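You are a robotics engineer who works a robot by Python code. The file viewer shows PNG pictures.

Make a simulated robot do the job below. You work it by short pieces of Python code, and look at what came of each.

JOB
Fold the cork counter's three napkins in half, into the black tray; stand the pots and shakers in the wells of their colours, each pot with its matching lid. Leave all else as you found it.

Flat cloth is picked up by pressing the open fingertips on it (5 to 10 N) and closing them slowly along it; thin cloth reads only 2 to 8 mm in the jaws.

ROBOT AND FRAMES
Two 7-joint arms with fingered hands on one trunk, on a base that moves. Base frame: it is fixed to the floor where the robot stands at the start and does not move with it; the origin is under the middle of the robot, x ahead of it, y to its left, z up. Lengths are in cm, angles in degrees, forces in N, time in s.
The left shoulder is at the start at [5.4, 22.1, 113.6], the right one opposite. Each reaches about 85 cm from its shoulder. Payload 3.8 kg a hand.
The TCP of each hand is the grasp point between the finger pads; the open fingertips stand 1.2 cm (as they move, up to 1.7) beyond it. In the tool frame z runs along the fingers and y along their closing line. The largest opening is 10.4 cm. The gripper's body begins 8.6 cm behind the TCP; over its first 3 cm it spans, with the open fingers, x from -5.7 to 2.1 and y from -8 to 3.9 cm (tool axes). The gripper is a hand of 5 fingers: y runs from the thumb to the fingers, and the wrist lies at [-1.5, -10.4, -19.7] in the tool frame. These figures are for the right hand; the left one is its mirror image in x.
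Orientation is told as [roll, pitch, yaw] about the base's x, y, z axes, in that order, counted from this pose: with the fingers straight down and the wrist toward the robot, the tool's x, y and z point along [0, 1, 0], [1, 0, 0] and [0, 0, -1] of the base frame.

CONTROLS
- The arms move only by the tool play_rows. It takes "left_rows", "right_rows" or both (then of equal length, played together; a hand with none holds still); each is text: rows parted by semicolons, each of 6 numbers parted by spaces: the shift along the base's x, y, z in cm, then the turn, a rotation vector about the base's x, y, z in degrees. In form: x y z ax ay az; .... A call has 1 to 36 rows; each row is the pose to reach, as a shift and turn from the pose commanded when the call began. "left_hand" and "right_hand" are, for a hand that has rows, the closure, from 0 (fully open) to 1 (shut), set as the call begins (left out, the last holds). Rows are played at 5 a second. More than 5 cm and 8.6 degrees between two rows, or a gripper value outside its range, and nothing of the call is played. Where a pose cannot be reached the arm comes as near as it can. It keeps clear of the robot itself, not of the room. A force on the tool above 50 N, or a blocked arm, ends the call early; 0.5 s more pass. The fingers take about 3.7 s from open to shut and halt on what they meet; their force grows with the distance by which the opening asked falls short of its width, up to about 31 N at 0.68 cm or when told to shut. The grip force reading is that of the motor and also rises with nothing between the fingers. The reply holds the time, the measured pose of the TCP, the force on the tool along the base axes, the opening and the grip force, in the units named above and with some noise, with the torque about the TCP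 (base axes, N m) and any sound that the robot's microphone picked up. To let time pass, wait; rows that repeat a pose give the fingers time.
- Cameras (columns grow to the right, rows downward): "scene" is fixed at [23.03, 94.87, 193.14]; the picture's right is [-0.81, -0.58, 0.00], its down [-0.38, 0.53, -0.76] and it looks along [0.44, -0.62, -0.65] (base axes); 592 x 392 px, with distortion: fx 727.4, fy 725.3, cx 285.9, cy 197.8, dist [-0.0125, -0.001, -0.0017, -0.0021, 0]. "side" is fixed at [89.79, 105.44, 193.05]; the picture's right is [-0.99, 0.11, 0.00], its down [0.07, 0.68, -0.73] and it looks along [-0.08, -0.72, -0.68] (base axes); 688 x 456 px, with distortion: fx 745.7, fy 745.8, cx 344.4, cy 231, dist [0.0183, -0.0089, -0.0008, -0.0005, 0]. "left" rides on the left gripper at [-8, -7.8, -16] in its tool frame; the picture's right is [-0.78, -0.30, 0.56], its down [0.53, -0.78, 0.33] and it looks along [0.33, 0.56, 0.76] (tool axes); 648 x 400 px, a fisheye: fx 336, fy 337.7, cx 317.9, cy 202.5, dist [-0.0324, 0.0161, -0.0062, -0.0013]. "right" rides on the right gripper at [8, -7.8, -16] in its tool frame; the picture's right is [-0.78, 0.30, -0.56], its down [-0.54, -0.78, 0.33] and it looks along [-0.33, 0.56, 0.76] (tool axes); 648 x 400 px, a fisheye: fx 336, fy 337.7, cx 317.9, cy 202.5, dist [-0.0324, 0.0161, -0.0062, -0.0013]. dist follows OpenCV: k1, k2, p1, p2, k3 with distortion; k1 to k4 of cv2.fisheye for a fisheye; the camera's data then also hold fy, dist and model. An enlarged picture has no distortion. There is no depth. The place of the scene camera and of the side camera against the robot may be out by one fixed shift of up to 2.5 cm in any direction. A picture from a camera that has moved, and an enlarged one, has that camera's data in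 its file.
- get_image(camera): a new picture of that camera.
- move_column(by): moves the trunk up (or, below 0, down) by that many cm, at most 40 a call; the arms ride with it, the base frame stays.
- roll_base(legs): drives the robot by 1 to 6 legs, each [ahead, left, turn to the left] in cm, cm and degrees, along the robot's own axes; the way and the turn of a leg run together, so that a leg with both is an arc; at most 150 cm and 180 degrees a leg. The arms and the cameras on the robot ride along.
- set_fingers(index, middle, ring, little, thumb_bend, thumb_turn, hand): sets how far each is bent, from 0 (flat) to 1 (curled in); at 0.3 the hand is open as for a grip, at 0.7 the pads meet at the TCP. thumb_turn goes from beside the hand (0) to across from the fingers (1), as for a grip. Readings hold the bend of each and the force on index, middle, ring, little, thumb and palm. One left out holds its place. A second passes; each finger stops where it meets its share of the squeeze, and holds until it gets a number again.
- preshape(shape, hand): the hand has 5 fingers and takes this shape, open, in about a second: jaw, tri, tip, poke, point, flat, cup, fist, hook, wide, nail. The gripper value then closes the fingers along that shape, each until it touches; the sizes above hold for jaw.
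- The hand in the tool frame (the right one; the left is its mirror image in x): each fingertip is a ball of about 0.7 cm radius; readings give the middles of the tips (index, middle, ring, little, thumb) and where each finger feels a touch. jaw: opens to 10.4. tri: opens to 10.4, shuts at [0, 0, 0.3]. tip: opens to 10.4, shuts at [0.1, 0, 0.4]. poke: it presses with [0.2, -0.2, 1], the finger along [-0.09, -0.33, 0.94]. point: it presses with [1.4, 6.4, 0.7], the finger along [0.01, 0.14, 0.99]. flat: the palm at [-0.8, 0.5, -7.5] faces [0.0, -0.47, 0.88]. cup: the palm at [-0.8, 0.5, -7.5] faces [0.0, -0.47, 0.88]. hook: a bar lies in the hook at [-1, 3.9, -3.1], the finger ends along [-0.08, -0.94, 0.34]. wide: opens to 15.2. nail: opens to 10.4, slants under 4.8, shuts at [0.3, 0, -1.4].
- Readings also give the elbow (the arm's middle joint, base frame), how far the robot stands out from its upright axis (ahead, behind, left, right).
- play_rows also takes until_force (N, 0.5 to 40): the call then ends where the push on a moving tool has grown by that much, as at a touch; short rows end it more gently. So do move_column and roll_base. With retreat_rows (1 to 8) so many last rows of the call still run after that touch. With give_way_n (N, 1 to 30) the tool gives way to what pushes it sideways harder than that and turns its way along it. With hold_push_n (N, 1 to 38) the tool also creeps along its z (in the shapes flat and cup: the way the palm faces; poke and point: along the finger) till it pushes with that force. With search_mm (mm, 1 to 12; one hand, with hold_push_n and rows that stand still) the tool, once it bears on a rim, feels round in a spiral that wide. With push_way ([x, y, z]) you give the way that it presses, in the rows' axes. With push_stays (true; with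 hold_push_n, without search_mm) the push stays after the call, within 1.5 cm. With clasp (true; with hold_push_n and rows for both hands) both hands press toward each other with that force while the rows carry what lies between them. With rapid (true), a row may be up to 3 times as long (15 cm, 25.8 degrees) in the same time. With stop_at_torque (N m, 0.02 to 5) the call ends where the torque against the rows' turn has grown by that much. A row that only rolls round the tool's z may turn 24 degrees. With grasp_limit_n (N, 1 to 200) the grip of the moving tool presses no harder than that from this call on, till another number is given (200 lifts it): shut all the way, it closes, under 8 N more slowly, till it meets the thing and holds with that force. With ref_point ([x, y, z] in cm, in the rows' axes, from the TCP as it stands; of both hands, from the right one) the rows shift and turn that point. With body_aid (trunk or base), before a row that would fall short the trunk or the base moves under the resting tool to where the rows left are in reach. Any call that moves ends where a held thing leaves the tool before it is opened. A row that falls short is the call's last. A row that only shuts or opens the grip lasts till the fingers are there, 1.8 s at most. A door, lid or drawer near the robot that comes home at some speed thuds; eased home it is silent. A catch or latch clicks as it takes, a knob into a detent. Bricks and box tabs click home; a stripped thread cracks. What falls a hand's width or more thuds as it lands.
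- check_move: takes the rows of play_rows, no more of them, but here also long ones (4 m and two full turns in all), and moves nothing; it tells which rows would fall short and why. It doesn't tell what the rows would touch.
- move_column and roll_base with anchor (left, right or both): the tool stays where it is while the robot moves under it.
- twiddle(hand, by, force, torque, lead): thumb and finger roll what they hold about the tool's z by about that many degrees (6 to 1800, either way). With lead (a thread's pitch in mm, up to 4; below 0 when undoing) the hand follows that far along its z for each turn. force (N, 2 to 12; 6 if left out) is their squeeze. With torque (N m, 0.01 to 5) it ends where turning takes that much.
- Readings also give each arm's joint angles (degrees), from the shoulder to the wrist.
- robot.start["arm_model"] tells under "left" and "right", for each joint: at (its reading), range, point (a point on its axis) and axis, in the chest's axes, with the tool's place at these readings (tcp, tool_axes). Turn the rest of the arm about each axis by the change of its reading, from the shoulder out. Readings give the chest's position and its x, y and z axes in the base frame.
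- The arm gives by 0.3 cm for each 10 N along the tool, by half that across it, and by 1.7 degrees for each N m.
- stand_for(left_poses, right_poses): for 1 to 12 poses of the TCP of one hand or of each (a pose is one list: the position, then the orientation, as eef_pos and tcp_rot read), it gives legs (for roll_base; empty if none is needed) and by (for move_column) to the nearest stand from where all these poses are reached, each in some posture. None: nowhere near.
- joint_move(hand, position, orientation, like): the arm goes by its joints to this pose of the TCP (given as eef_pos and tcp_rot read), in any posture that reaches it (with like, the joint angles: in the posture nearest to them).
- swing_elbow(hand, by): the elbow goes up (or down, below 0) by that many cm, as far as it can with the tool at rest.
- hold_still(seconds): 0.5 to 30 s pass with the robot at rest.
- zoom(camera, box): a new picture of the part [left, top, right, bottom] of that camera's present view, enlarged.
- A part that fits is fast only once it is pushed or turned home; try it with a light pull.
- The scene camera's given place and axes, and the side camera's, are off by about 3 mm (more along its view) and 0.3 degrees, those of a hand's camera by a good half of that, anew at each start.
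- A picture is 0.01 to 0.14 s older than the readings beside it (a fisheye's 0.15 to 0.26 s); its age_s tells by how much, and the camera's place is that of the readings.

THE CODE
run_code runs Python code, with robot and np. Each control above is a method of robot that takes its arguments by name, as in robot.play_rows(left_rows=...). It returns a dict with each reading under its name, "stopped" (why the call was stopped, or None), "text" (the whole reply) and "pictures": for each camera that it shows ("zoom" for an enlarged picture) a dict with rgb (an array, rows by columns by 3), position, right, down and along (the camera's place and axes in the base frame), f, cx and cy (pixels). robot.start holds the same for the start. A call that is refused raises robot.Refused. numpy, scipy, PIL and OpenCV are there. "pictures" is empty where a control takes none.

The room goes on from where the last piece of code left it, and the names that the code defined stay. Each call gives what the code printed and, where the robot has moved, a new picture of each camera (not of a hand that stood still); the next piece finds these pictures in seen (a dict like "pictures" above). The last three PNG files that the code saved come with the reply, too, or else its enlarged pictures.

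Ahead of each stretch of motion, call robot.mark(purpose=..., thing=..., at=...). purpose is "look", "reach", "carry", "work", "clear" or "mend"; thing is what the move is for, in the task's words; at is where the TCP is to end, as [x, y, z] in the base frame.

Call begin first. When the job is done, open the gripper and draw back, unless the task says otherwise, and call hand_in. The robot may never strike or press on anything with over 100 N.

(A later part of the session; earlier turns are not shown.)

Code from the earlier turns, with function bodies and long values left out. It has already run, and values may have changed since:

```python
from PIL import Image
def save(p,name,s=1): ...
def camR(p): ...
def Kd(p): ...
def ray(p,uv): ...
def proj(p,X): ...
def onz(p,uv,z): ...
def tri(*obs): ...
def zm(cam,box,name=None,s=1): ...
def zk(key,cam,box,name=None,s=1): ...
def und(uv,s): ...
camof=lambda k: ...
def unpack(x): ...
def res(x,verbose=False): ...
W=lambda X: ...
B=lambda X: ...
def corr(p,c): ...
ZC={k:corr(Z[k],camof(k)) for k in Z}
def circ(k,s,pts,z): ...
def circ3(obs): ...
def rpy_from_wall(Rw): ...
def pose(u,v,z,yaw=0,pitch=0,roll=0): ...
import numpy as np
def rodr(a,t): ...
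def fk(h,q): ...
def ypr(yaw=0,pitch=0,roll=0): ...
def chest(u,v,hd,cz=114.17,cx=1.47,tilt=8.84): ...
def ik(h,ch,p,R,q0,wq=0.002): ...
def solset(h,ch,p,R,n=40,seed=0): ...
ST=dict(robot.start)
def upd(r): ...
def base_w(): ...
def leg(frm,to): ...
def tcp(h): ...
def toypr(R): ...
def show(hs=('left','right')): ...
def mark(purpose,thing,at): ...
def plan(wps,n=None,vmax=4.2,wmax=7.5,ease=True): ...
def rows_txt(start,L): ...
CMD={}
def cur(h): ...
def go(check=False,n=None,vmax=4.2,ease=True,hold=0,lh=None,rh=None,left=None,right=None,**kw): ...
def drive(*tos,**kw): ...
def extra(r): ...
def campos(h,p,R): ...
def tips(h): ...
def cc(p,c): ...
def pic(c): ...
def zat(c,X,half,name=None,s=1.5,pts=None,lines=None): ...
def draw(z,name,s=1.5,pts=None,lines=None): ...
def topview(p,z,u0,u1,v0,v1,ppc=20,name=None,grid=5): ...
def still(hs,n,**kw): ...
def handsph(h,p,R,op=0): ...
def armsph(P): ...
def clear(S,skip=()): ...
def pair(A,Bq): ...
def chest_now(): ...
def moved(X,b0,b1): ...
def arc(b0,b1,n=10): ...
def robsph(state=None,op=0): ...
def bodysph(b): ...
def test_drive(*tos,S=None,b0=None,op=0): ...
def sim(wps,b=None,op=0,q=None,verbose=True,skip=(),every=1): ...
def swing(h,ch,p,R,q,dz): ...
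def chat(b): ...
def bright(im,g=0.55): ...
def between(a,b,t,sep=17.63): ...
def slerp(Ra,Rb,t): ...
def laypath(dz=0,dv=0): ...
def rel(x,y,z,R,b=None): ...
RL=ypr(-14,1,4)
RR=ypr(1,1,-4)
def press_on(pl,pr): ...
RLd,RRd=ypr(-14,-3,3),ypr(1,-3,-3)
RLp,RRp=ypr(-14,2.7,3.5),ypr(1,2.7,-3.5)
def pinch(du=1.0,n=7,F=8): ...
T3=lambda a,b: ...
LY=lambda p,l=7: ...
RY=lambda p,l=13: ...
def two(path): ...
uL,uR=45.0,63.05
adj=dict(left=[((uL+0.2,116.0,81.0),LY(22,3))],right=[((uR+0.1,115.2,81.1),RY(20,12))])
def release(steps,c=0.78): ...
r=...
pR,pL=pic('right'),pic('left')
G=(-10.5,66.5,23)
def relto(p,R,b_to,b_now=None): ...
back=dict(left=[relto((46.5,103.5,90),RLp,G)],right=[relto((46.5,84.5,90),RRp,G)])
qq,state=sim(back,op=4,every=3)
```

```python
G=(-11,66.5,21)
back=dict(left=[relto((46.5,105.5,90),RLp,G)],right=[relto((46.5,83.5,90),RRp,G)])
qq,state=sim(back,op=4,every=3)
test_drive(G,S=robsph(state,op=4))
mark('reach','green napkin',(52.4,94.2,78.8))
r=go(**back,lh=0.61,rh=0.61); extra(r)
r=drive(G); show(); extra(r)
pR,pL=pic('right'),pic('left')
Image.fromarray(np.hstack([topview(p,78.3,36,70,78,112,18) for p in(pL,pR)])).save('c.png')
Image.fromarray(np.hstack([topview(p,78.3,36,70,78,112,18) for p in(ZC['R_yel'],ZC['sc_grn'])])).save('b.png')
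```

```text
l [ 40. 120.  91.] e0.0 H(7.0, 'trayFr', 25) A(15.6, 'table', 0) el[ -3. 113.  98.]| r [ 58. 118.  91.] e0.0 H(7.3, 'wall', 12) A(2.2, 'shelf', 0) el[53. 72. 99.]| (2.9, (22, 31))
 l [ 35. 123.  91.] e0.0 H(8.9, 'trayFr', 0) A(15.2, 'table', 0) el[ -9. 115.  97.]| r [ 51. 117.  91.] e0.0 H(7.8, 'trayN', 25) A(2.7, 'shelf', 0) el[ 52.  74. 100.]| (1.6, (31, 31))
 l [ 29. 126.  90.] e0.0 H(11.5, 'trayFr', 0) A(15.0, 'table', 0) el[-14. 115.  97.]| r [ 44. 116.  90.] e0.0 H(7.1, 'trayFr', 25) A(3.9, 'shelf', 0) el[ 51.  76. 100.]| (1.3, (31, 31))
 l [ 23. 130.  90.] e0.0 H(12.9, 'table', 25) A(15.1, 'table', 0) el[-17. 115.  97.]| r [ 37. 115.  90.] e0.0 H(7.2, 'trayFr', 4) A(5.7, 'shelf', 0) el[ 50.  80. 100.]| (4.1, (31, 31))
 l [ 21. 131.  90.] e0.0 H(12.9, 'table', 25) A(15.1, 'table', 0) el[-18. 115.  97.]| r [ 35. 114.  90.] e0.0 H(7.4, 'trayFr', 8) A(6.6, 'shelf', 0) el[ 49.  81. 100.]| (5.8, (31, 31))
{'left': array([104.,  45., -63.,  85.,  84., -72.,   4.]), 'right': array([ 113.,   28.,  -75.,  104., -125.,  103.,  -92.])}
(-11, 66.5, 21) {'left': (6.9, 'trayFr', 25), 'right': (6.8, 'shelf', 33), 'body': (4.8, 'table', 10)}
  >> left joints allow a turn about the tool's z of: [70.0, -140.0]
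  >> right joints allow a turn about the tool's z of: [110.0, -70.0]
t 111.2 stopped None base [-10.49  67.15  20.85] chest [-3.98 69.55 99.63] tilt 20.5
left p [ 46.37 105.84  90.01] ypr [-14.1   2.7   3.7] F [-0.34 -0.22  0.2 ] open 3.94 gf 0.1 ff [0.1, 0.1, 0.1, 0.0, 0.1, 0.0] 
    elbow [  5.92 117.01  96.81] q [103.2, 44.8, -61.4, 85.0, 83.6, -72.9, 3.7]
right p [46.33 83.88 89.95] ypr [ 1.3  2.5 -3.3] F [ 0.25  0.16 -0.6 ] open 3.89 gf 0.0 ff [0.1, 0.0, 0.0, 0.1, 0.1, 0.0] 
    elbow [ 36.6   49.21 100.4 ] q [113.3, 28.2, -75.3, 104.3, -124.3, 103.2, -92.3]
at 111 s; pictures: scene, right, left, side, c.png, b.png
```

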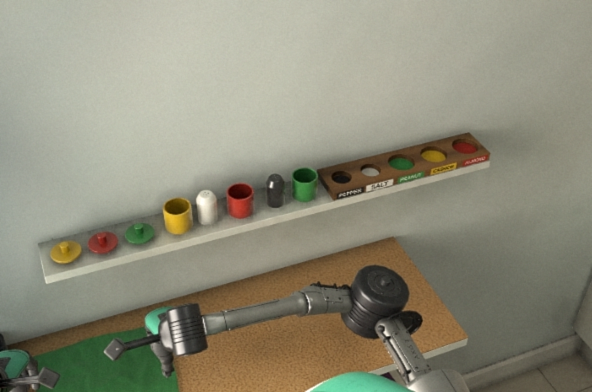

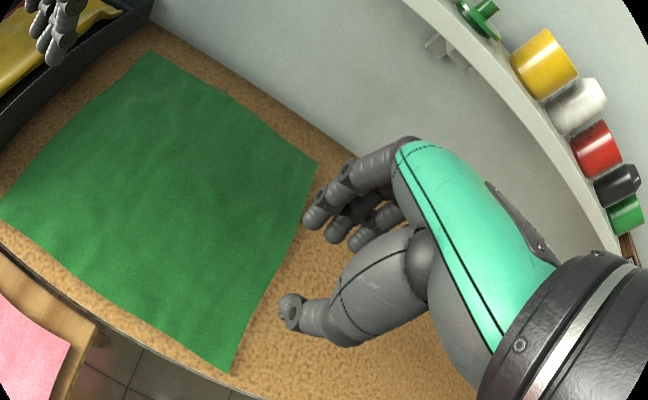

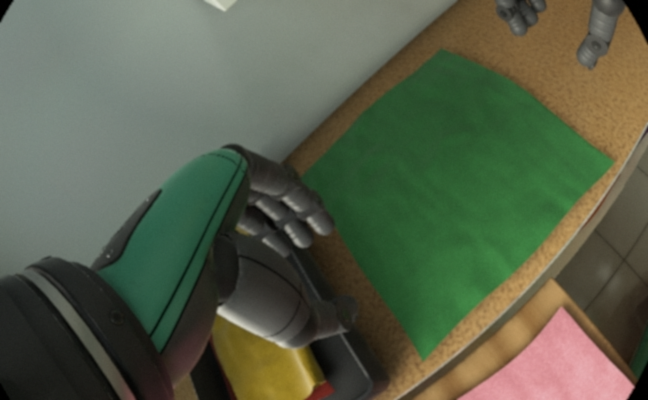

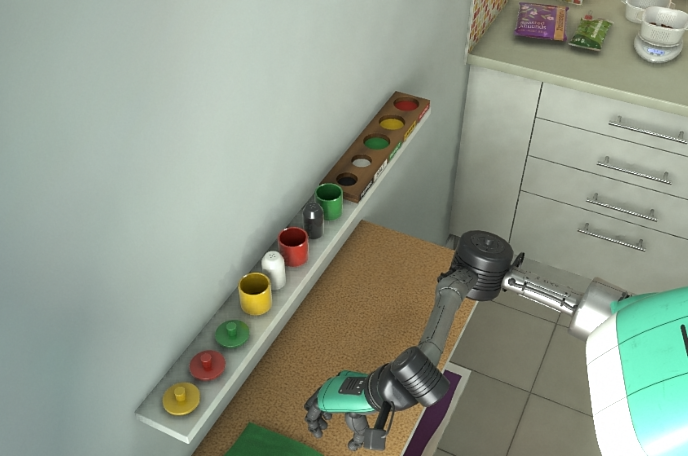

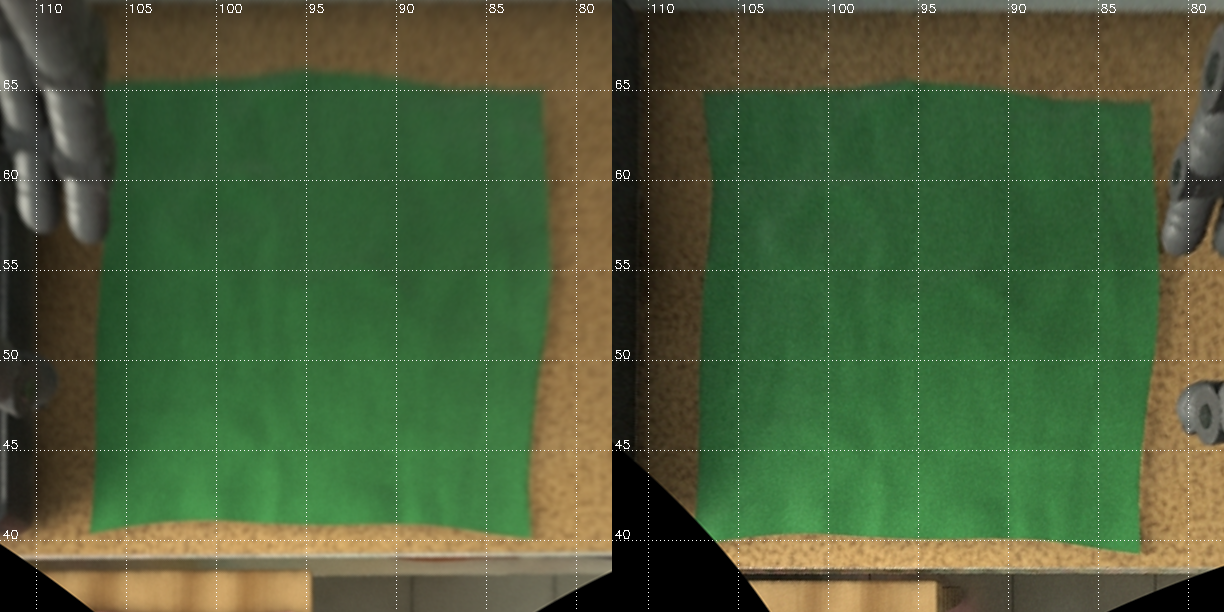

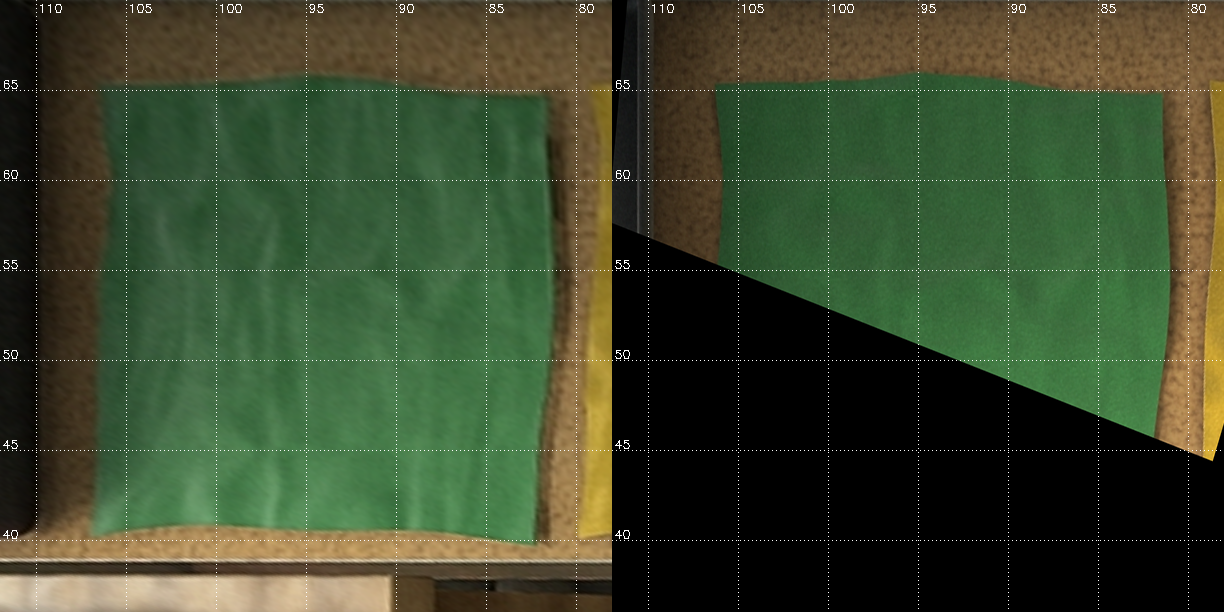

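```python
ql,qr=np.array([53.15,103.1,79.6]),np.array([52.1,85.2,79.6])
r=go(left=[(ql+[-1,0.2,3.8],RLp),(ql,RLp)],right=[(qr+[-1,0,3.8],RRp),(qr,RRp)]); extra(r)
r=still(('left','right'),4,hold_push_n=8); show(); print(tips('left')[[0,1,4]],tips('right')[[0,1,4]])
mark('work','green napkin',(53.5,94.2,78.8))
r=pinch(1.0,7); show(); extra(r)
print(ST['left_fingertips'],ST['right_fingertips'])
pR,pL=pic('right'),pic('left')
Image.fromarray(bright(np.hstack([topview(p,78.3,36,70,78,112,18) for p in(pL,pR)]),0.8)).save('c.png')
zat('left',(53.5,103,79),6,'a.png',1.2); zat('right',(53,85,79),6,'b.png',1.2)
```

```text
>> left joints allow a turn about the tool's z of: [50.0, -110.0]
  >> right joints allow a turn about the tool's z of: [90.0, -60.0]
t 114.5 stopped None base [-10.51  67.14  20.85] chest [-4.17 69.46 99.7 ] tilt 20.4
left p [ 53.2  102.9   78.92] ypr [-14.1   2.9   3.5] F [-0.07  0.67  7.7 ] open 3.97 gf 0.0 ff [0.1, 0.1, 0.0, 0.0, 1.6, 0.0] 
    elbow [ 10.71 112.93  92.61] q [95.1, 32.2, -65.2, 70.9, 75.8, -61.1, -0.2]
right p [52.   85.18 78.95] ypr [ 0.8  2.5 -3.7] F [-0.05  0.08  5.9 ] open 3.94 gf 0.1 ff [0.1, 0.1, 0.0, 0.0, 0.0, 0.0] 
    elbow [36.55 49.67 95.8 ] q [104.4, 27.4, -83.3, 94.7, -134.2, 88.4, -92.8]
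[[ 55.71 101.64  78.61]
 [ 56.06 103.29  78.56]
 [ 50.49 103.63  78.54]] [[54.76 85.82 78.69]
 [54.78 84.11 78.67]
 [49.22 85.24 78.53]]
t 117.0 stopped None base [-10.5   67.14  20.85] chest [-4.13 69.45 99.66] tilt 20.4
left p [ 54.15 102.85  78.76] ypr [-14.1   2.7   3.5] F [-2.81 -0.62  4.9 ] open 0.03 gf 31.1 ff [0.0, 0.1, 0.0, 0.0, 0.0, 0.0] 
    elbow [ 11.57 112.17  92.71] q [95.7, 30.0, -65.1, 67.4, 75.9, -61.1, -1.6]
right p [53.07 85.24 78.73] ypr [ 0.9  2.8 -3.7] F [0.26 3.85 5.1 ] open 0.0 gf 31.2 ff [0.0, 0.0, 0.1, 0.0, 0.1, 0.0] 
    elbow [36.59 49.94 95.79] q [104.5, 27.0, -83.5, 92.7, -134.5, 87.2, -93.9]
  >> left joints allow a turn about the tool's z of: [40.0, -110.0]
  >> right joints allow a turn about the tool's z of: [90.0, -60.0]
[[-0.53, -0.63, 0.11], [1.05, -0.2, 0.28], [2.74, 0.08, 0.17], [4.3, 0.24, -1.24], [0.02, -1.43, 0.2]] [[0.69, -0.24, 0.32], [-1.12, -0.26, 0.25], [-2.66, -0.15, -0.01], [-4.3, 0.25, -1.19], [-0.04, -0.6, 0.05]]
at 118 s; pictures: scene, right, left, side, c.png, a.png, b.png
```

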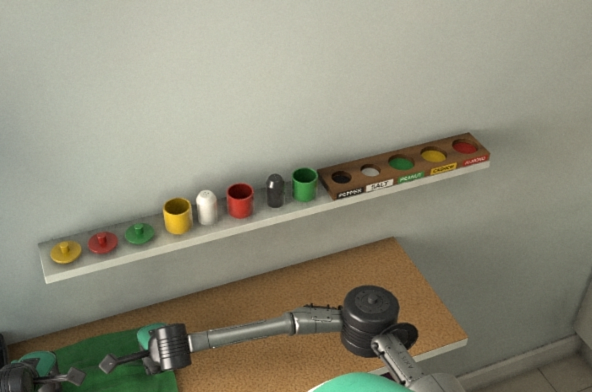

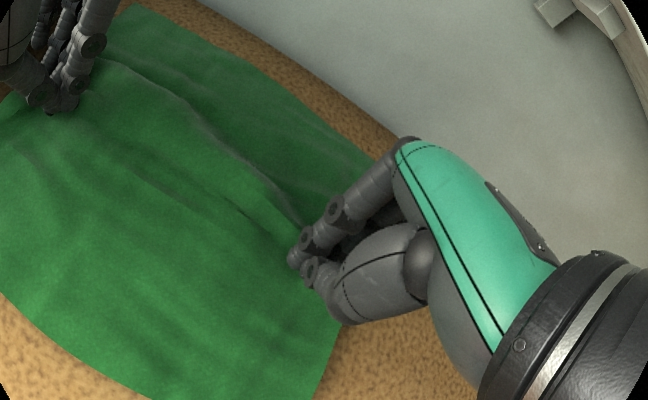

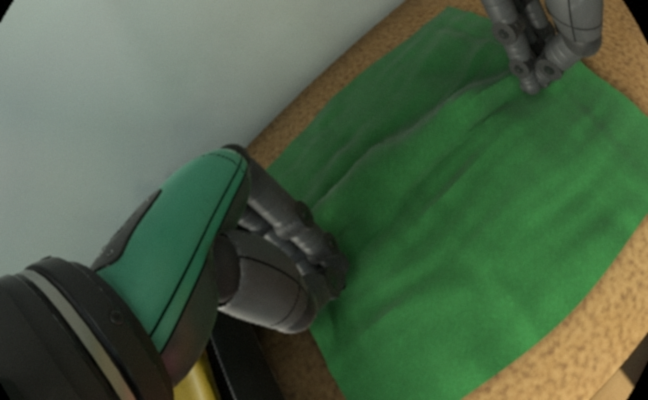

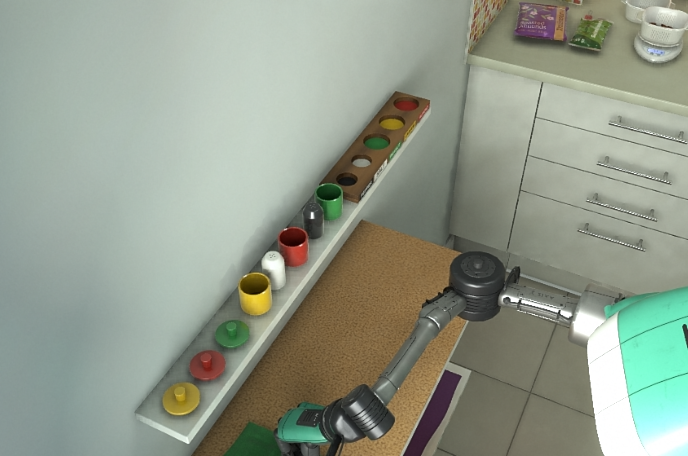

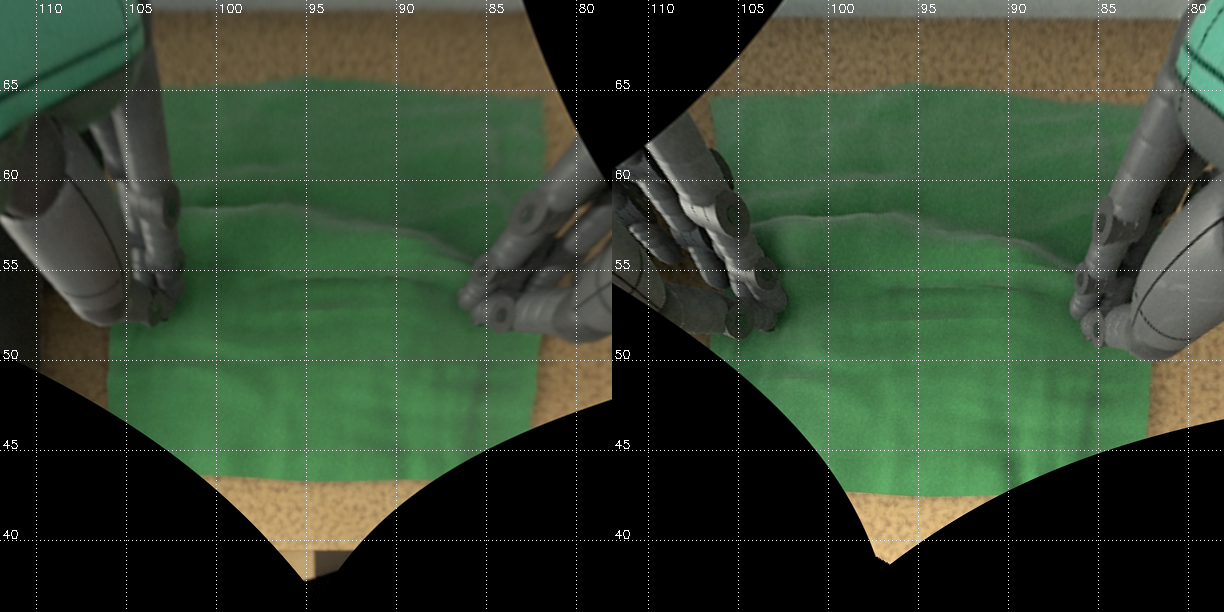

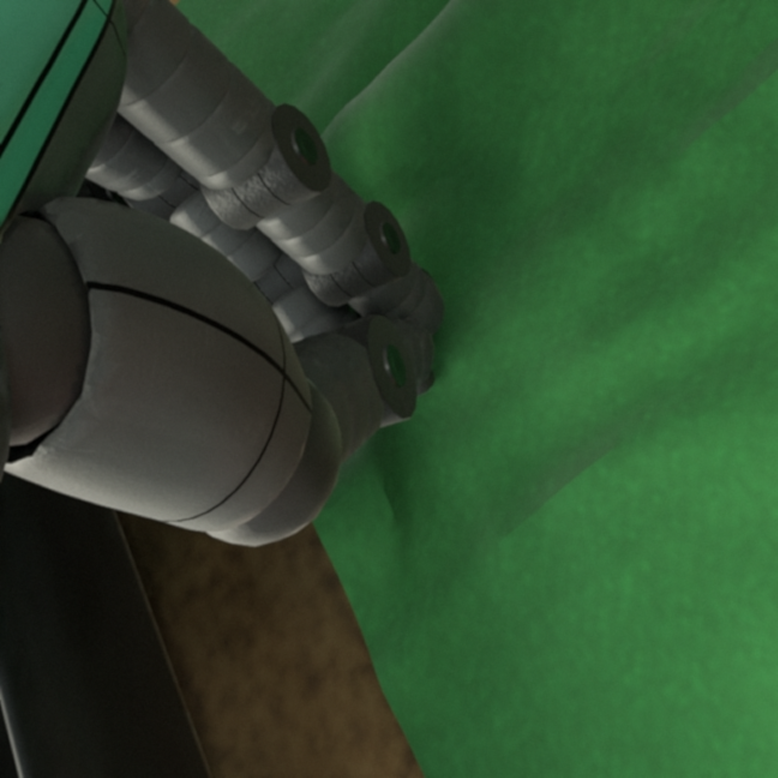

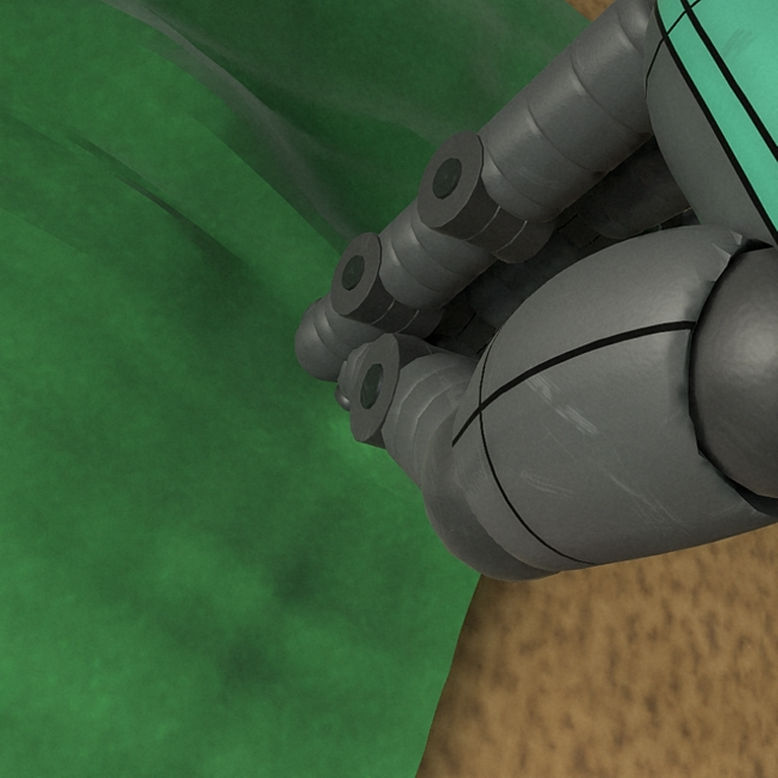

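```python
mark('mend','green napkin',(52.6,94.2,80))
(pl,Rl),(pr,Rr)=tcp('left'),tcp('right')
r=go(left=[(pl+[-3.0,0.15,0],Rl)],right=[(pr+[-2.9,-0.1,0],Rr)],n=6,hold_push_n=7); extra(r)
RLp,RRp=ypr(-14,1.5,3.3),ypr(1,1.5,-3.3)
(pl,Rl),(pr,Rr)=tcp('left'),tcp('right')
ql,qr=np.array([53.0,103.1,80.6]),np.array([52.0,85.2,80.6])
out={'left':[],'right':[]}
for k,(f,z) in enumerate(((0,0.9),(0.05,1.6),(0.15,2),(0.3,2.2),(0.45,2.2),(0.6,2.2),(0.75,2.1),(0.87,2),(0.95,1.9),(1,1.8))):
    for h,p,R,q,Rq in(('left',pl,Rl,ql,RLp),('right',pr,Rr,qr,RRp)):
        x=p+(q-p)*f; x[2]=p[2]+z; out[h].append((x,slerp(R,Rq,f)))
r=upd(robot.play_rows(left_rows=rows_txt((pl,Rl),out['left']),right_rows=rows_txt((pr,Rr),out['right']),left_hand=0.51,right_hand=0.51)); CMD.clear(); show(); extra(r)
pR,pL=pic('right'),pic('left')
Image.fromarray(bright(np.hstack([topview(p,78.3,36,70,78,112,18) for p in(pL,pR)]),0.8)).save('c.png')
```

```text
>> left joints allow a turn about the tool's z of: [40.0, -110.0]
  >> right joints allow a turn about the tool's z of: [90.0, -60.0]
  >> stopped in row 1 (right hand): the held thing left the tool; the commanded pose is now the measured one
t 120.9 stopped None base [-10.51  67.14  20.85] chest [-4.01 69.51 99.64] tilt 20.5
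left p [ 53.06 103.12  80.44] ypr [-14.1   1.7   3.4] F [ 0.3  -0.28  0.2 ] open 5.08 gf 0.1 ff [0.0, 0.0, 0.1, 0.1, 0.0, 0.0] 
    elbow [ 10.96 112.87  93.28] q [96.7, 31.7, -64.2, 70.4, 76.0, -64.3, -0.2]
right p [52.12 85.25 80.43] ypr [ 0.7  1.6 -3.5] F [-0.28  0.06  0.2 ] open 5.02 gf 0.0 ff [0.0, 0.0, 0.0, 0.0, 0.0, 0.0] 
    elbow [36.6  49.94 96.5 ] q [106.0, 27.0, -82.2, 93.9, -132.0, 89.8, -94.3]
  >> left joints allow a turn about the tool's z of: [40.0, -110.0]
  >> right joints allow a turn about the tool's z of: [90.0, -60.0]
at 121 s; pictures: scene, right, left, side, c.png
```

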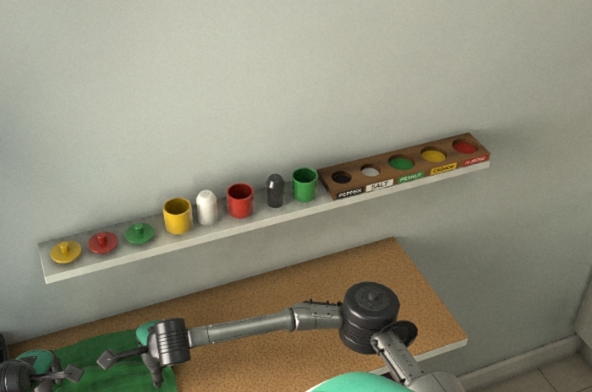

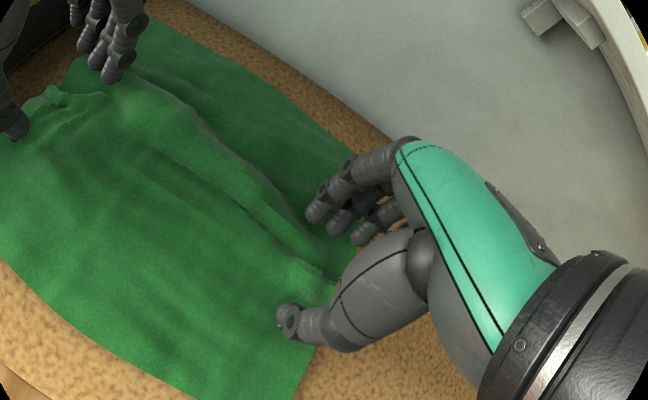

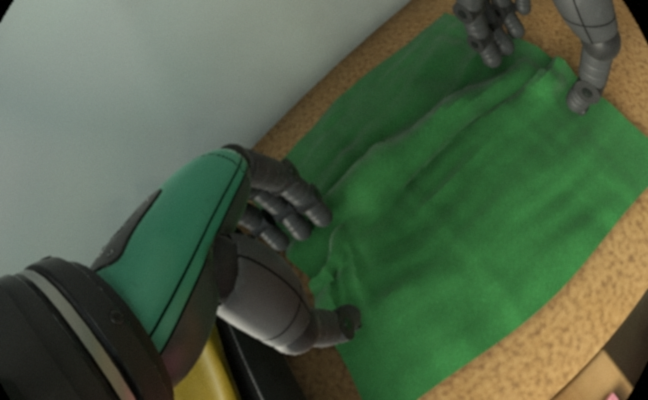

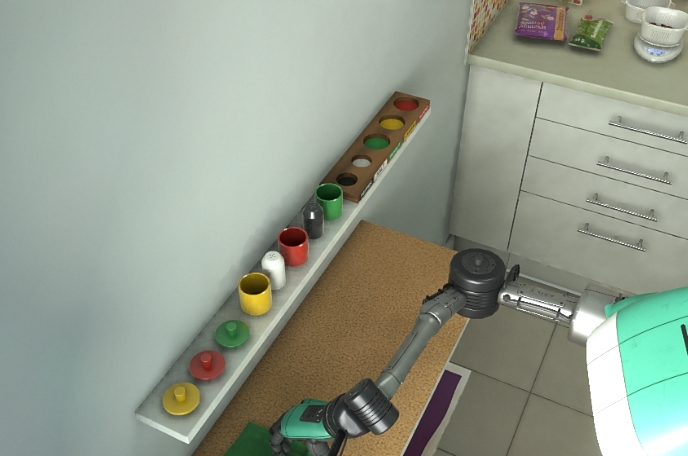

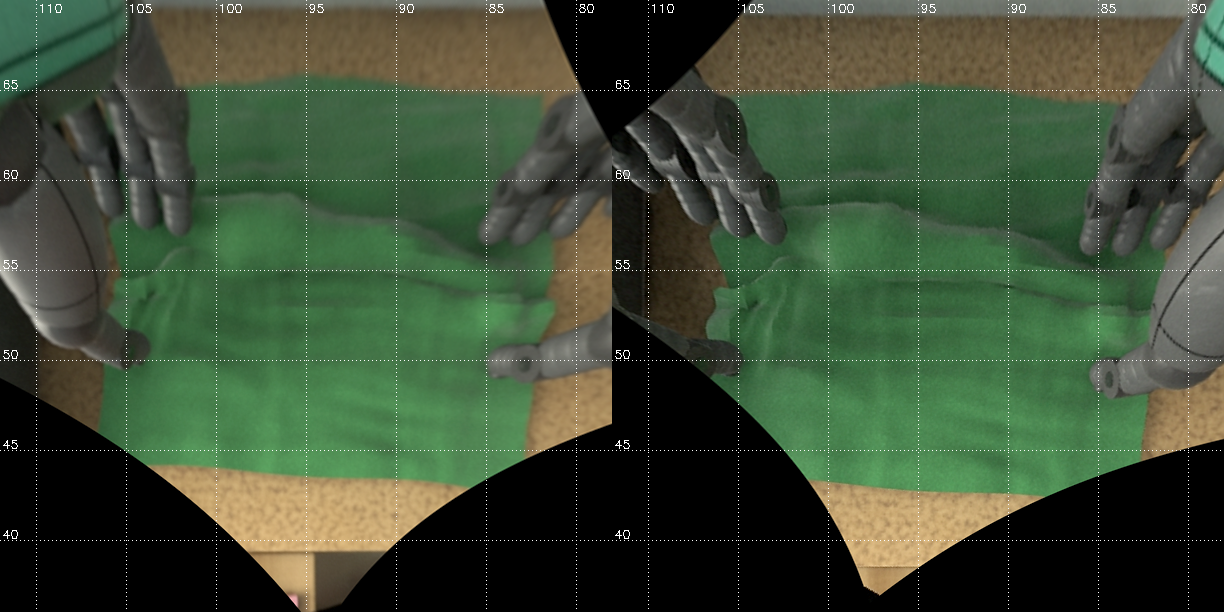

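```python
import inspect
show(['left','right'])
print(base_w())
```

```text
t 120.9 stopped None base [-10.51  67.14  20.85] chest [-4.01 69.51 99.64] tilt 20.5
left p [ 53.06 103.12  80.44] ypr [-14.1   1.7   3.4] F [ 0.3  -0.28  0.2 ] open 5.08 gf 0.1 ff [0.0, 0.0, 0.1, 0.1, 0.0, 0.0] 
    elbow [ 10.96 112.87  93.28] q [96.7, 31.7, -64.2, 70.4, 76.0, -64.3, -0.2]
right p [52.12 85.25 80.43] ypr [ 0.7  1.6 -3.5] F [-0.28  0.06  0.2 ] open 5.02 gf 0.0 ff [0.0, 0.0, 0.0, 0.0, 0.0, 0.0] 
    elbow [36.6  49.94 96.5 ] q [106.0, 27.0, -82.2, 93.9, -132.0, 89.8, -94.3]
[-10.51  67.14  20.85]
at 121 s; pictures: none, as the robot has not moved
```

```python
pl_,pr_=pic('left'),pic('right')
a=topview(pl_,78.2,38,70,78,112,ppc=18); b=topview(pr_,78.2,38,70,78,112,ppc=18)
Image.fromarray(np.hstack([a,b])).save('tv.png')
Image.fromarray(np.vstack([pl_['rgb'],pr_['rgb']]).astype(np.uint8)).save('hands.png')
z=zat('scene',[54,94,79],20,'sc.png')
```

```text
at 121 s; pictures: tv.png, hands.png, sc.png
```

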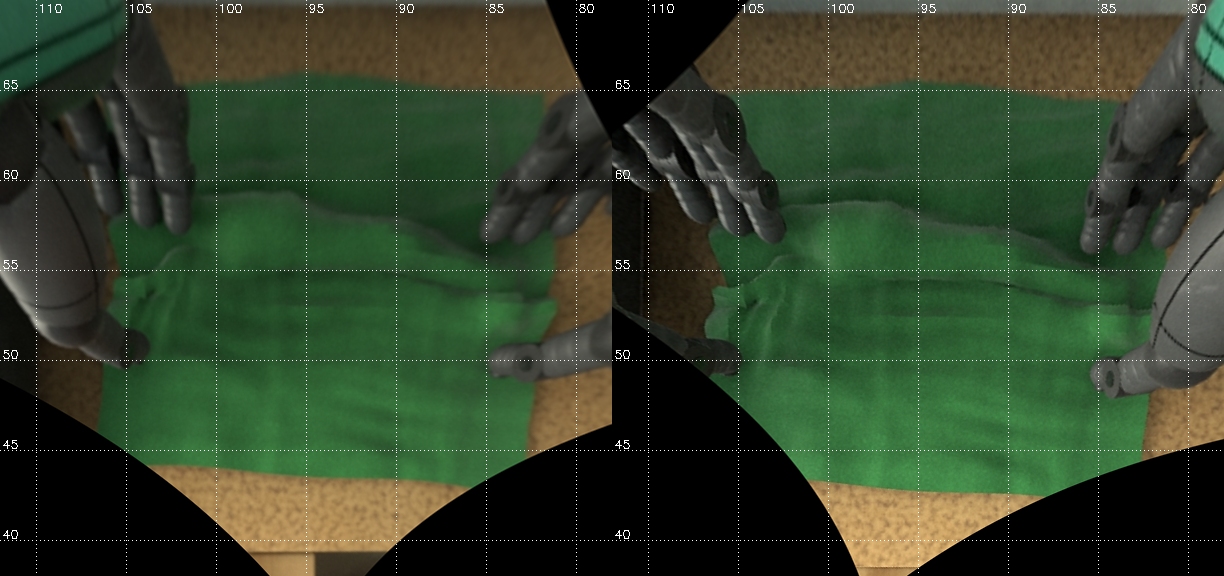

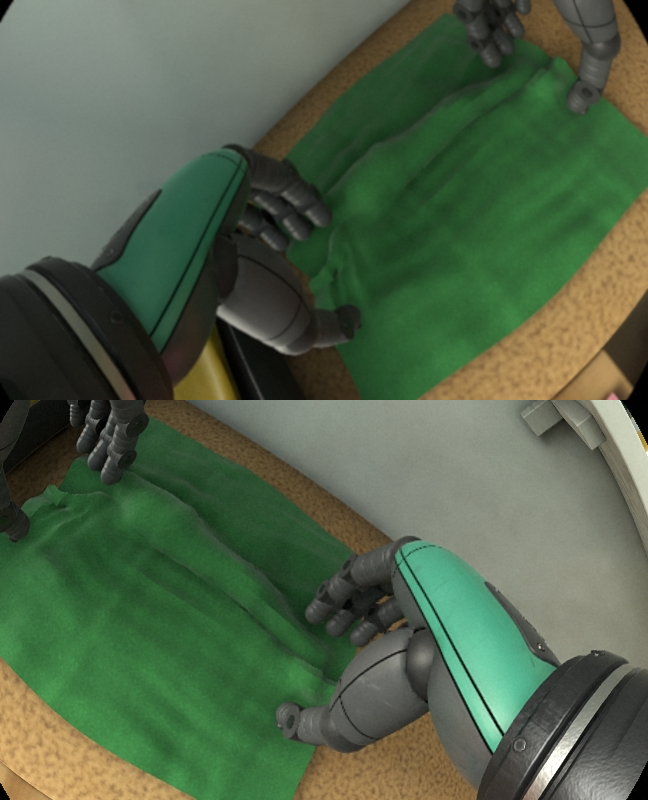

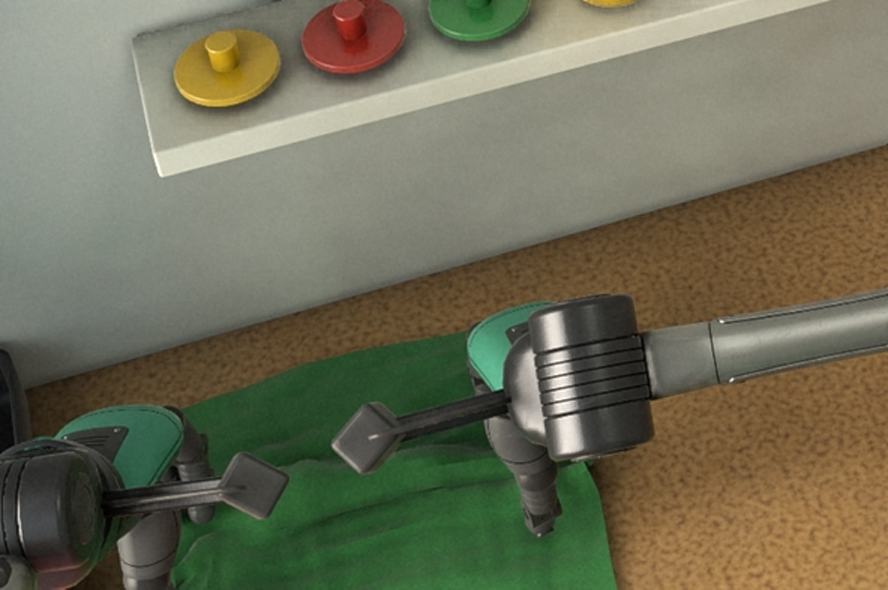

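```python
print(toypr(RLd),toypr(RRd),toypr(RLp),toypr(RRp))
pl=np.array([43.7,103.4,78.95]); pr=np.array([41.9,85.3,78.95])
mark('mend','green napkin',pl+[-3.8,0,0])
r=go(left=[([50.5,103.2,81.6],RLd),(pl+[1.2,0,1.8],RLd),(pl,RLd)],right=[([49.3,85.3,81.6],RRd),(pr+[1.2,0,1.8],RRd),(pr,RRd)]); extra(r)
r=still(('left','right'),3,hold_push_n=6); extra(r); show()
if not r['stopped']:
    n=6
    rows=lambda d:'; '.join('%.3f %.3f %.3f 0 0 0'%tuple(B([d*(i+1)/n,0,0])) for i in range(n))
    r=upd(robot.play_rows(left_rows=rows(-3.9),right_rows=rows(-2.8),hold_push_n=6)); CMD.clear(); extra(r); show()
    if not r['stopped']:
        RLq=ypr(-14,1.4,3.5); RRq=ypr(1,1.4,-3.5)
        a,b=tcp('left')[0],tcp('right')[0]
        mark('reach','green napkin',[52.8,103.2,80.6])
        r=go(left=[(a+[0.1,0,1.6],RLd),([46,103.3,81.6],RLq),([52.8,103.2,80.8],RLq)],right=[(b+[0.1,0,1.6],RRd),([45,85.3,81.6],RRq),([52.0,85.3,80.8],RRq)]); extra(r); show()
pl_,pr_=pic('left'),pic('right')
a=topview(pl_,78.2,36,70,78,112,ppc=18); b=topview(pr_,78.2,36,70,78,112,ppc=18)
Image.fromarray(np.hstack([a,b])).save('tv.png')
```

```text
[-14.  -3.   3.] [ 1. -3. -3.] [-14.    1.5   3.3] [ 1.   1.5 -3.3]
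  >> left joints allow a turn about the tool's z of: [90.0, -160.0]
  >> right joints allow a turn about the tool's z of: [290.0, -70.0]
  >> left joints allow a turn about the tool's z of: [90.0, -160.0]
  >> right joints allow a turn about the tool's z of: [290.0, -70.0]
t 123.1 stopped None base [-10.5   67.14  20.85] chest [-4.05 69.48 99.62] tilt 20.5
left p [ 43.7  103.41  79.03] ypr [-13.8  -2.5   2.8] F [ 1.55 -0.19  4.7 ] open 5.19 gf 0.0 ff [0.0, 0.2, 0.0, 0.1, 0.1, 0.1] 
    elbow [  4.09 117.5   92.7 ] q [92.5, 47.7, -64.9, 94.3, 76.2, -67.7, 9.2]
right p [41.93 85.33 79.08] ypr [ 1.1 -2.7 -2.8] F [1.17 0.4  4.9 ] open 5.1 gf 0.0 ff [0.0, 0.1, 0.1, 0.0, 0.0, 0.0] 
    elbow [36.57 50.16 95.68] q [104.4, 26.5, -82.3, 108.5, -128.2, 99.4, -82.8]
  >> left joints allow a turn about the tool's z of: [110.0, -180.0]
  >> right joints allow a turn about the tool's z of: [280.0, -80.0]
t 124.8 stopped None base [-10.52  67.14  20.85] chest [-4.02 69.49 99.6 ] tilt 20.5
left p [ 39.87 103.33  79.05] ypr [-14.   -2.4   2.9] F [ 2.68 -0.65  4.  ] open 5.1 gf 0.0 ff [0.0, 0.2, 0.0, 0.0, 0.1, 0.0] 
    elbow [  0.7  118.88  92.79] q [90.0, 54.8, -63.4, 104.0, 76.8, -67.5, 11.9]
right p [39.12 85.33 79.07] ypr [ 1.1 -2.8 -2.8] F [2.08 0.27 2.7 ] open 4.93 gf 0.0 ff [0.1, 0.0, 0.1, 0.0, 0.0, 0.1] 
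    elbow [36.54 50.6  95.59] q [104.2, 25.6, -82.4, 112.6, -127.7, 102.3, -78.8]
  >> left joints allow a turn about the tool's z of: [40.0, -110.0]
  >> right joints allow a turn about the tool's z of: [90.0, -60.0]
t 126.5 stopped None base [-10.51  67.14  20.85] chest [-4.01 69.51 99.67] tilt 20.5
left p [ 52.75 103.23  80.58] ypr [-14.    0.6   3.7] F [-0.06 -0.28  0.1 ] open 5.13 gf 0.0 ff [0.0, 0.0, 0.0, 0.1, 0.0, 0.0] 
    elbow [ 11.13 112.87  93.48] q [97.0, 31.5, -64.1, 69.9, 76.4, -65.6, -0.3]
right p [52.03 85.26 80.59] ypr [ 1.2  1.  -3.4] F [-0.14 -0.33  0.1 ] open 5.13 gf 0.1 ff [0.1, 0.0, 0.0, 0.0, 0.0, 0.0] 
    elbow [36.66 49.87 96.89] q [106.8, 27.1, -82.7, 93.7, -130.6, 89.3, -94.7]
at 126 s; pictures: scene, side, tv.png
```

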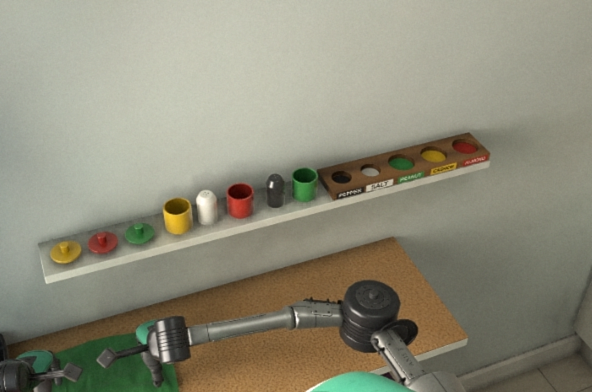

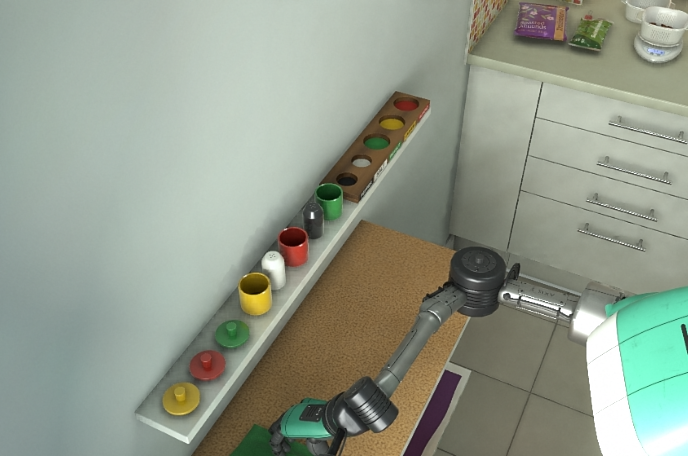

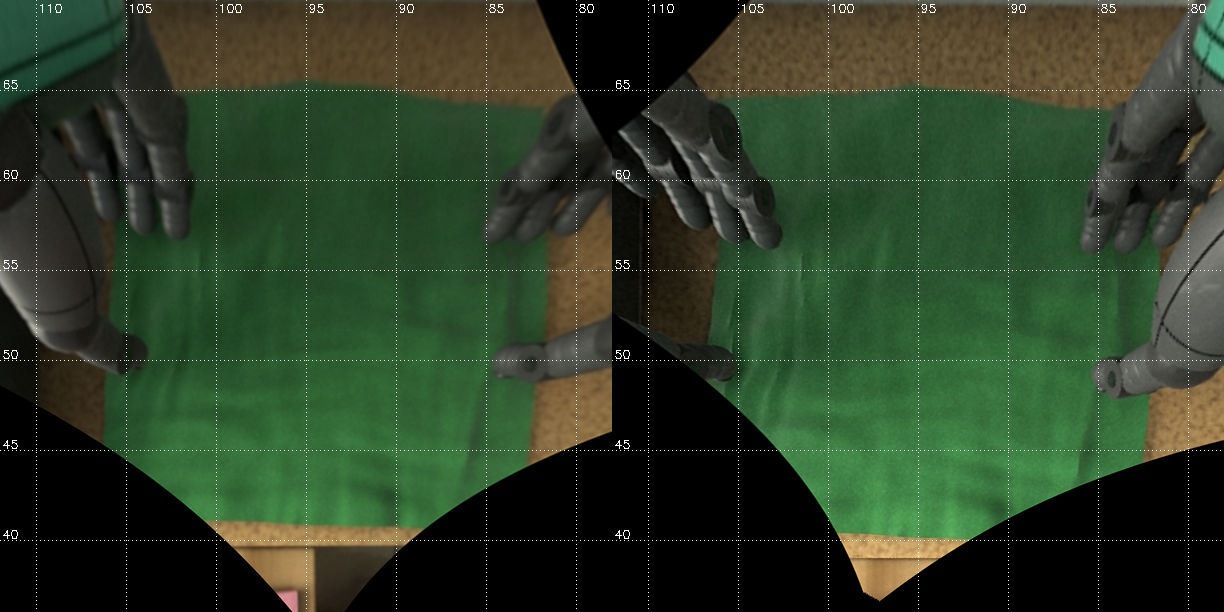

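```python
pl=np.array([52.9,103.2,78.95]); pr=np.array([51.95,85.3,78.95])
mark('reach','green napkin',pl)
r=go(left=[(pl,RLq)],right=[(pr,RRq)],n=2); 
r=still(('left','right'),4,hold_push_n=9); show()
mark('work','green napkin',pl)
r=still(('left','right'),6,left_hand=1,right_hand=1,hold_push_n=9); extra(r); show()
pl_,pr_=pic('left'),pic('right')
a=topview(pl_,78.2,36,70,78,112,ppc=18); b=topview(pr_,78.2,36,70,78,112,ppc=18)
Image.fromarray(np.hstack([a,b])).save('tv.png')
```

```text
t 128.5 stopped None base [-10.5   67.14  20.85] chest [-4.24 69.44 99.7 ] tilt 20.3
left p [ 52.72 103.24  78.88] ypr [-13.9   0.9   3.4] F [ 0.05  1.22 10.5 ] open 5.08 gf 0.1 ff [0.0, 0.1, 0.0, 0.0, 0.0, 0.0] 
    elbow [ 10.95 112.77  92.61] q [95.1, 31.5, -64.3, 69.8, 75.4, -63.7, -0.6]
right p [51.81 85.26 78.82] ypr [ 1.1  0.9 -3.8] F [0.56 0.24 8.7 ] open 5.1 gf 0.1 ff [0.0, 0.1, 0.0, 0.0, 0.0, 0.0] 
    elbow [36.57 49.81 96.08] q [105.1, 27.3, -83.8, 93.8, -132.0, 87.7, -93.5]
  >> left joints allow a turn about the tool's z of: [40.0, -110.0]
  >> right joints allow a turn about the tool's z of: [90.0, -60.0]
  >> stopped in row 4 (right hand): the held thing left the tool; the commanded pose is now the measured one
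t 131.8 stopped stopped in row 4 (right hand): the held thing left the tool; the commanded pose is now the measured one base [-10.52  67.14  20.85] chest [-4.11 69.47 99.65] tilt 20.4
left p [ 52.93 103.22  78.71] ypr [-13.9   1.5   3.4] F [0.34 0.58 2.8 ] open 0.14 gf 31.1 ff [0.0, 0.0, 0.0, 0.0, 0.0, 0.1] 
    elbow [ 10.75 112.87  92.42] q [94.7, 31.7, -64.0, 70.3, 75.0, -63.0, -0.5]
right p [51.96 85.4  78.74] ypr [ 1.2  1.5 -3.5] F [-1.61 -0.08  3.8 ] open 0.0 gf 0.0 ff [0.0, 0.0, 0.0, 0.0, 0.1, 0.0] 
    elbow [36.58 49.96 96.1 ] q [105.3, 27.1, -84.1, 93.8, -132.5, 87.8, -93.4]
at 132 s; pictures: scene, right, left, side, tv.png
```

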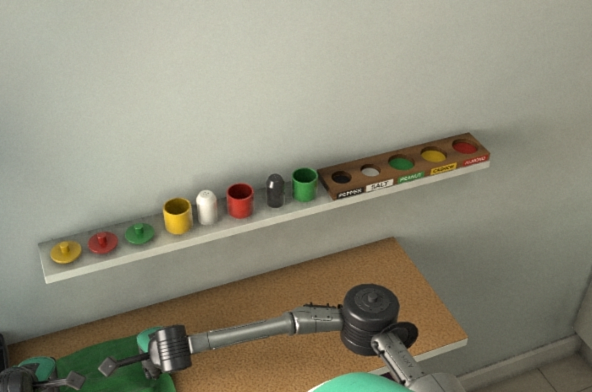

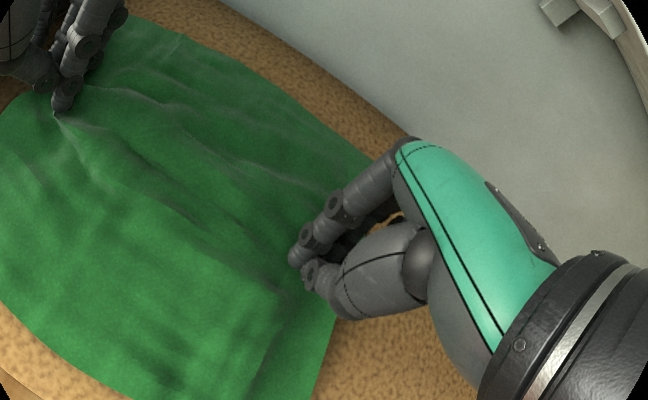

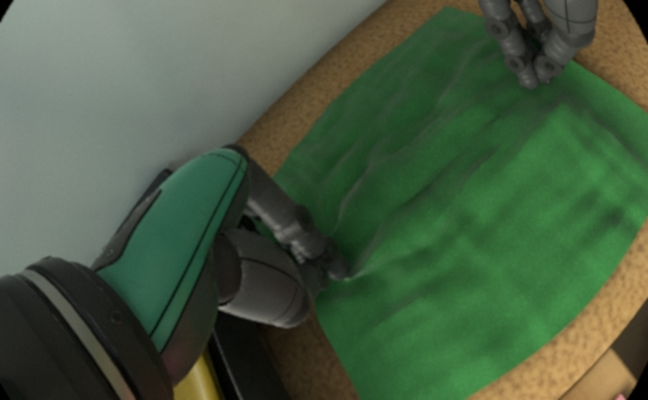

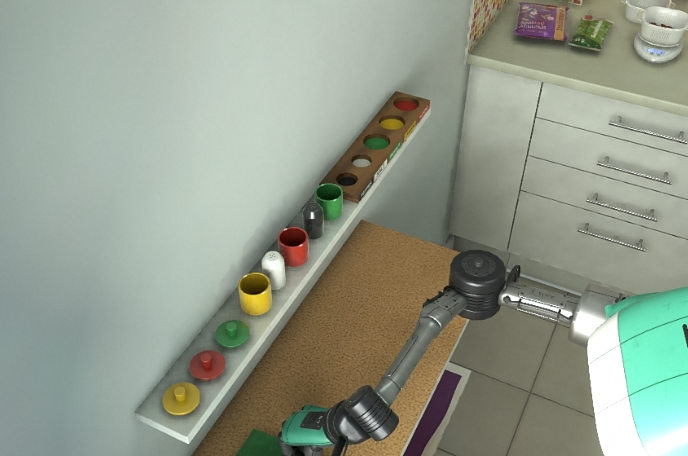

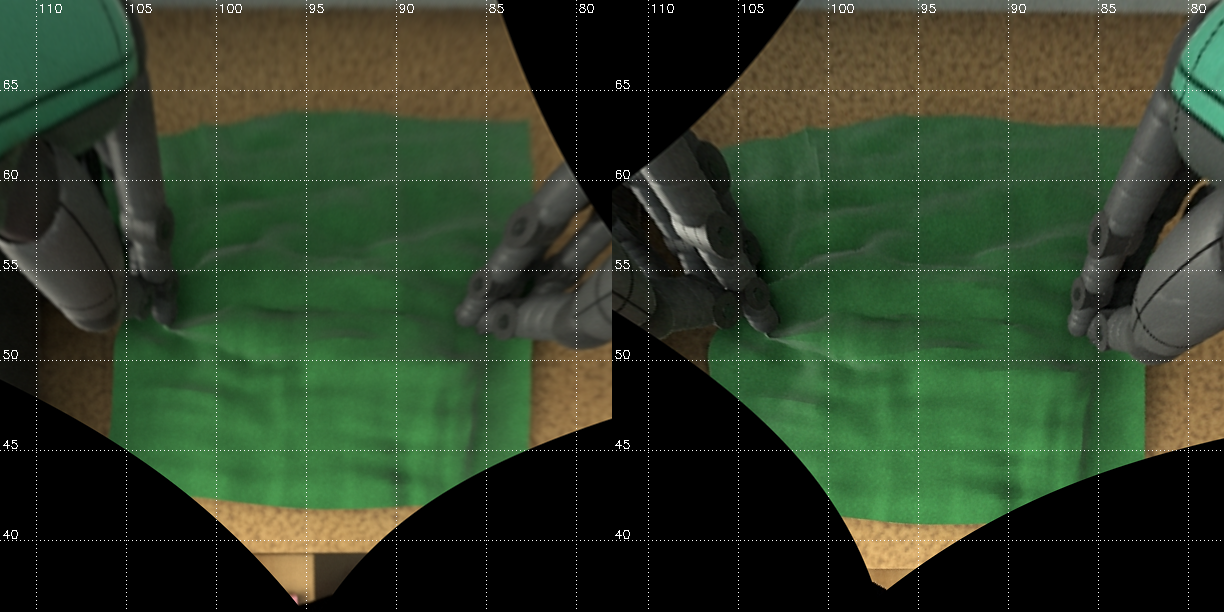

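```python
z1=zat('right',[52,85.3,78.6],5,'z1.png',s=1.5)
z2=zat('left',[52,85.3,78.6],7,'z2.png',s=1.5)
z3=zat('right',[52.9,103.2,78.6],6,'z3.png',s=1.5)
print(tips('right'),tips('left'))
print({k:v for k,v in ST.items() if 'right' in k})
```

```text
[[51.95 86.12 78.45]
 [52.74 84.33 78.37]
 [52.13 82.6  78.58]
 [52.27 81.03 79.73]
 [51.67 85.02 78.65]] [[ 52.25 102.8   78.58]
 [ 54.2  104.06  78.4 ]
 [ 53.9  105.82  78.7 ]
 [ 54.14 107.48  79.73]
 [ 53.15 103.58  78.97]]
{'right_eef_pos': [89.9, 43.71, 78.74], 'right_tcp_rot': [3.5, -1.5, -31.6], 'right_force': [-1.4, 0.8, 3.8], 'right_moment': [-0.05, 0.09, -0.04], 'right_opening': 0.0, 'right_grasp_force': 0.0, 'right_shape': 'jaw', 'right_bend': [0.72, 0.7, 0.72, 0.72, 0.72, 1.0], 'right_finger forces': [0.0, 0.0, 0.0, 0.0, 0.1, 0.0], 'right_fingertips': [[0.71, -0.01, 0.33], [-1.1, 0.75, 0.32], [-2.8, 0.11, -0.01], [-4.3, 0.24, -1.25], [-0.37, -0.3, 0.06]], 'right_joint angles': [105.3, 27.1, -84.1, 93.8, -132.5, 87.8, -93.4], 'right_elbow': [57.79, 22.23, 96.1], "right joints allow a turn about the tool's z of": [90.0, -60.0], 'right_mean force': [0.51, 0.67, 5.64], 'stopped in row 1 (right hand)': 'the held thing left the tool; the commanded pose is now the measured one', 'right_touch': [None, None, None, None, [0.35, -2.83, 1.19]], 'stopped in row 4 (right hand)': 'the held thing left the tool; the commanded pose is now the measured one'}
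at 132 s; pictures: z1.png, z2.png, z3.png
```

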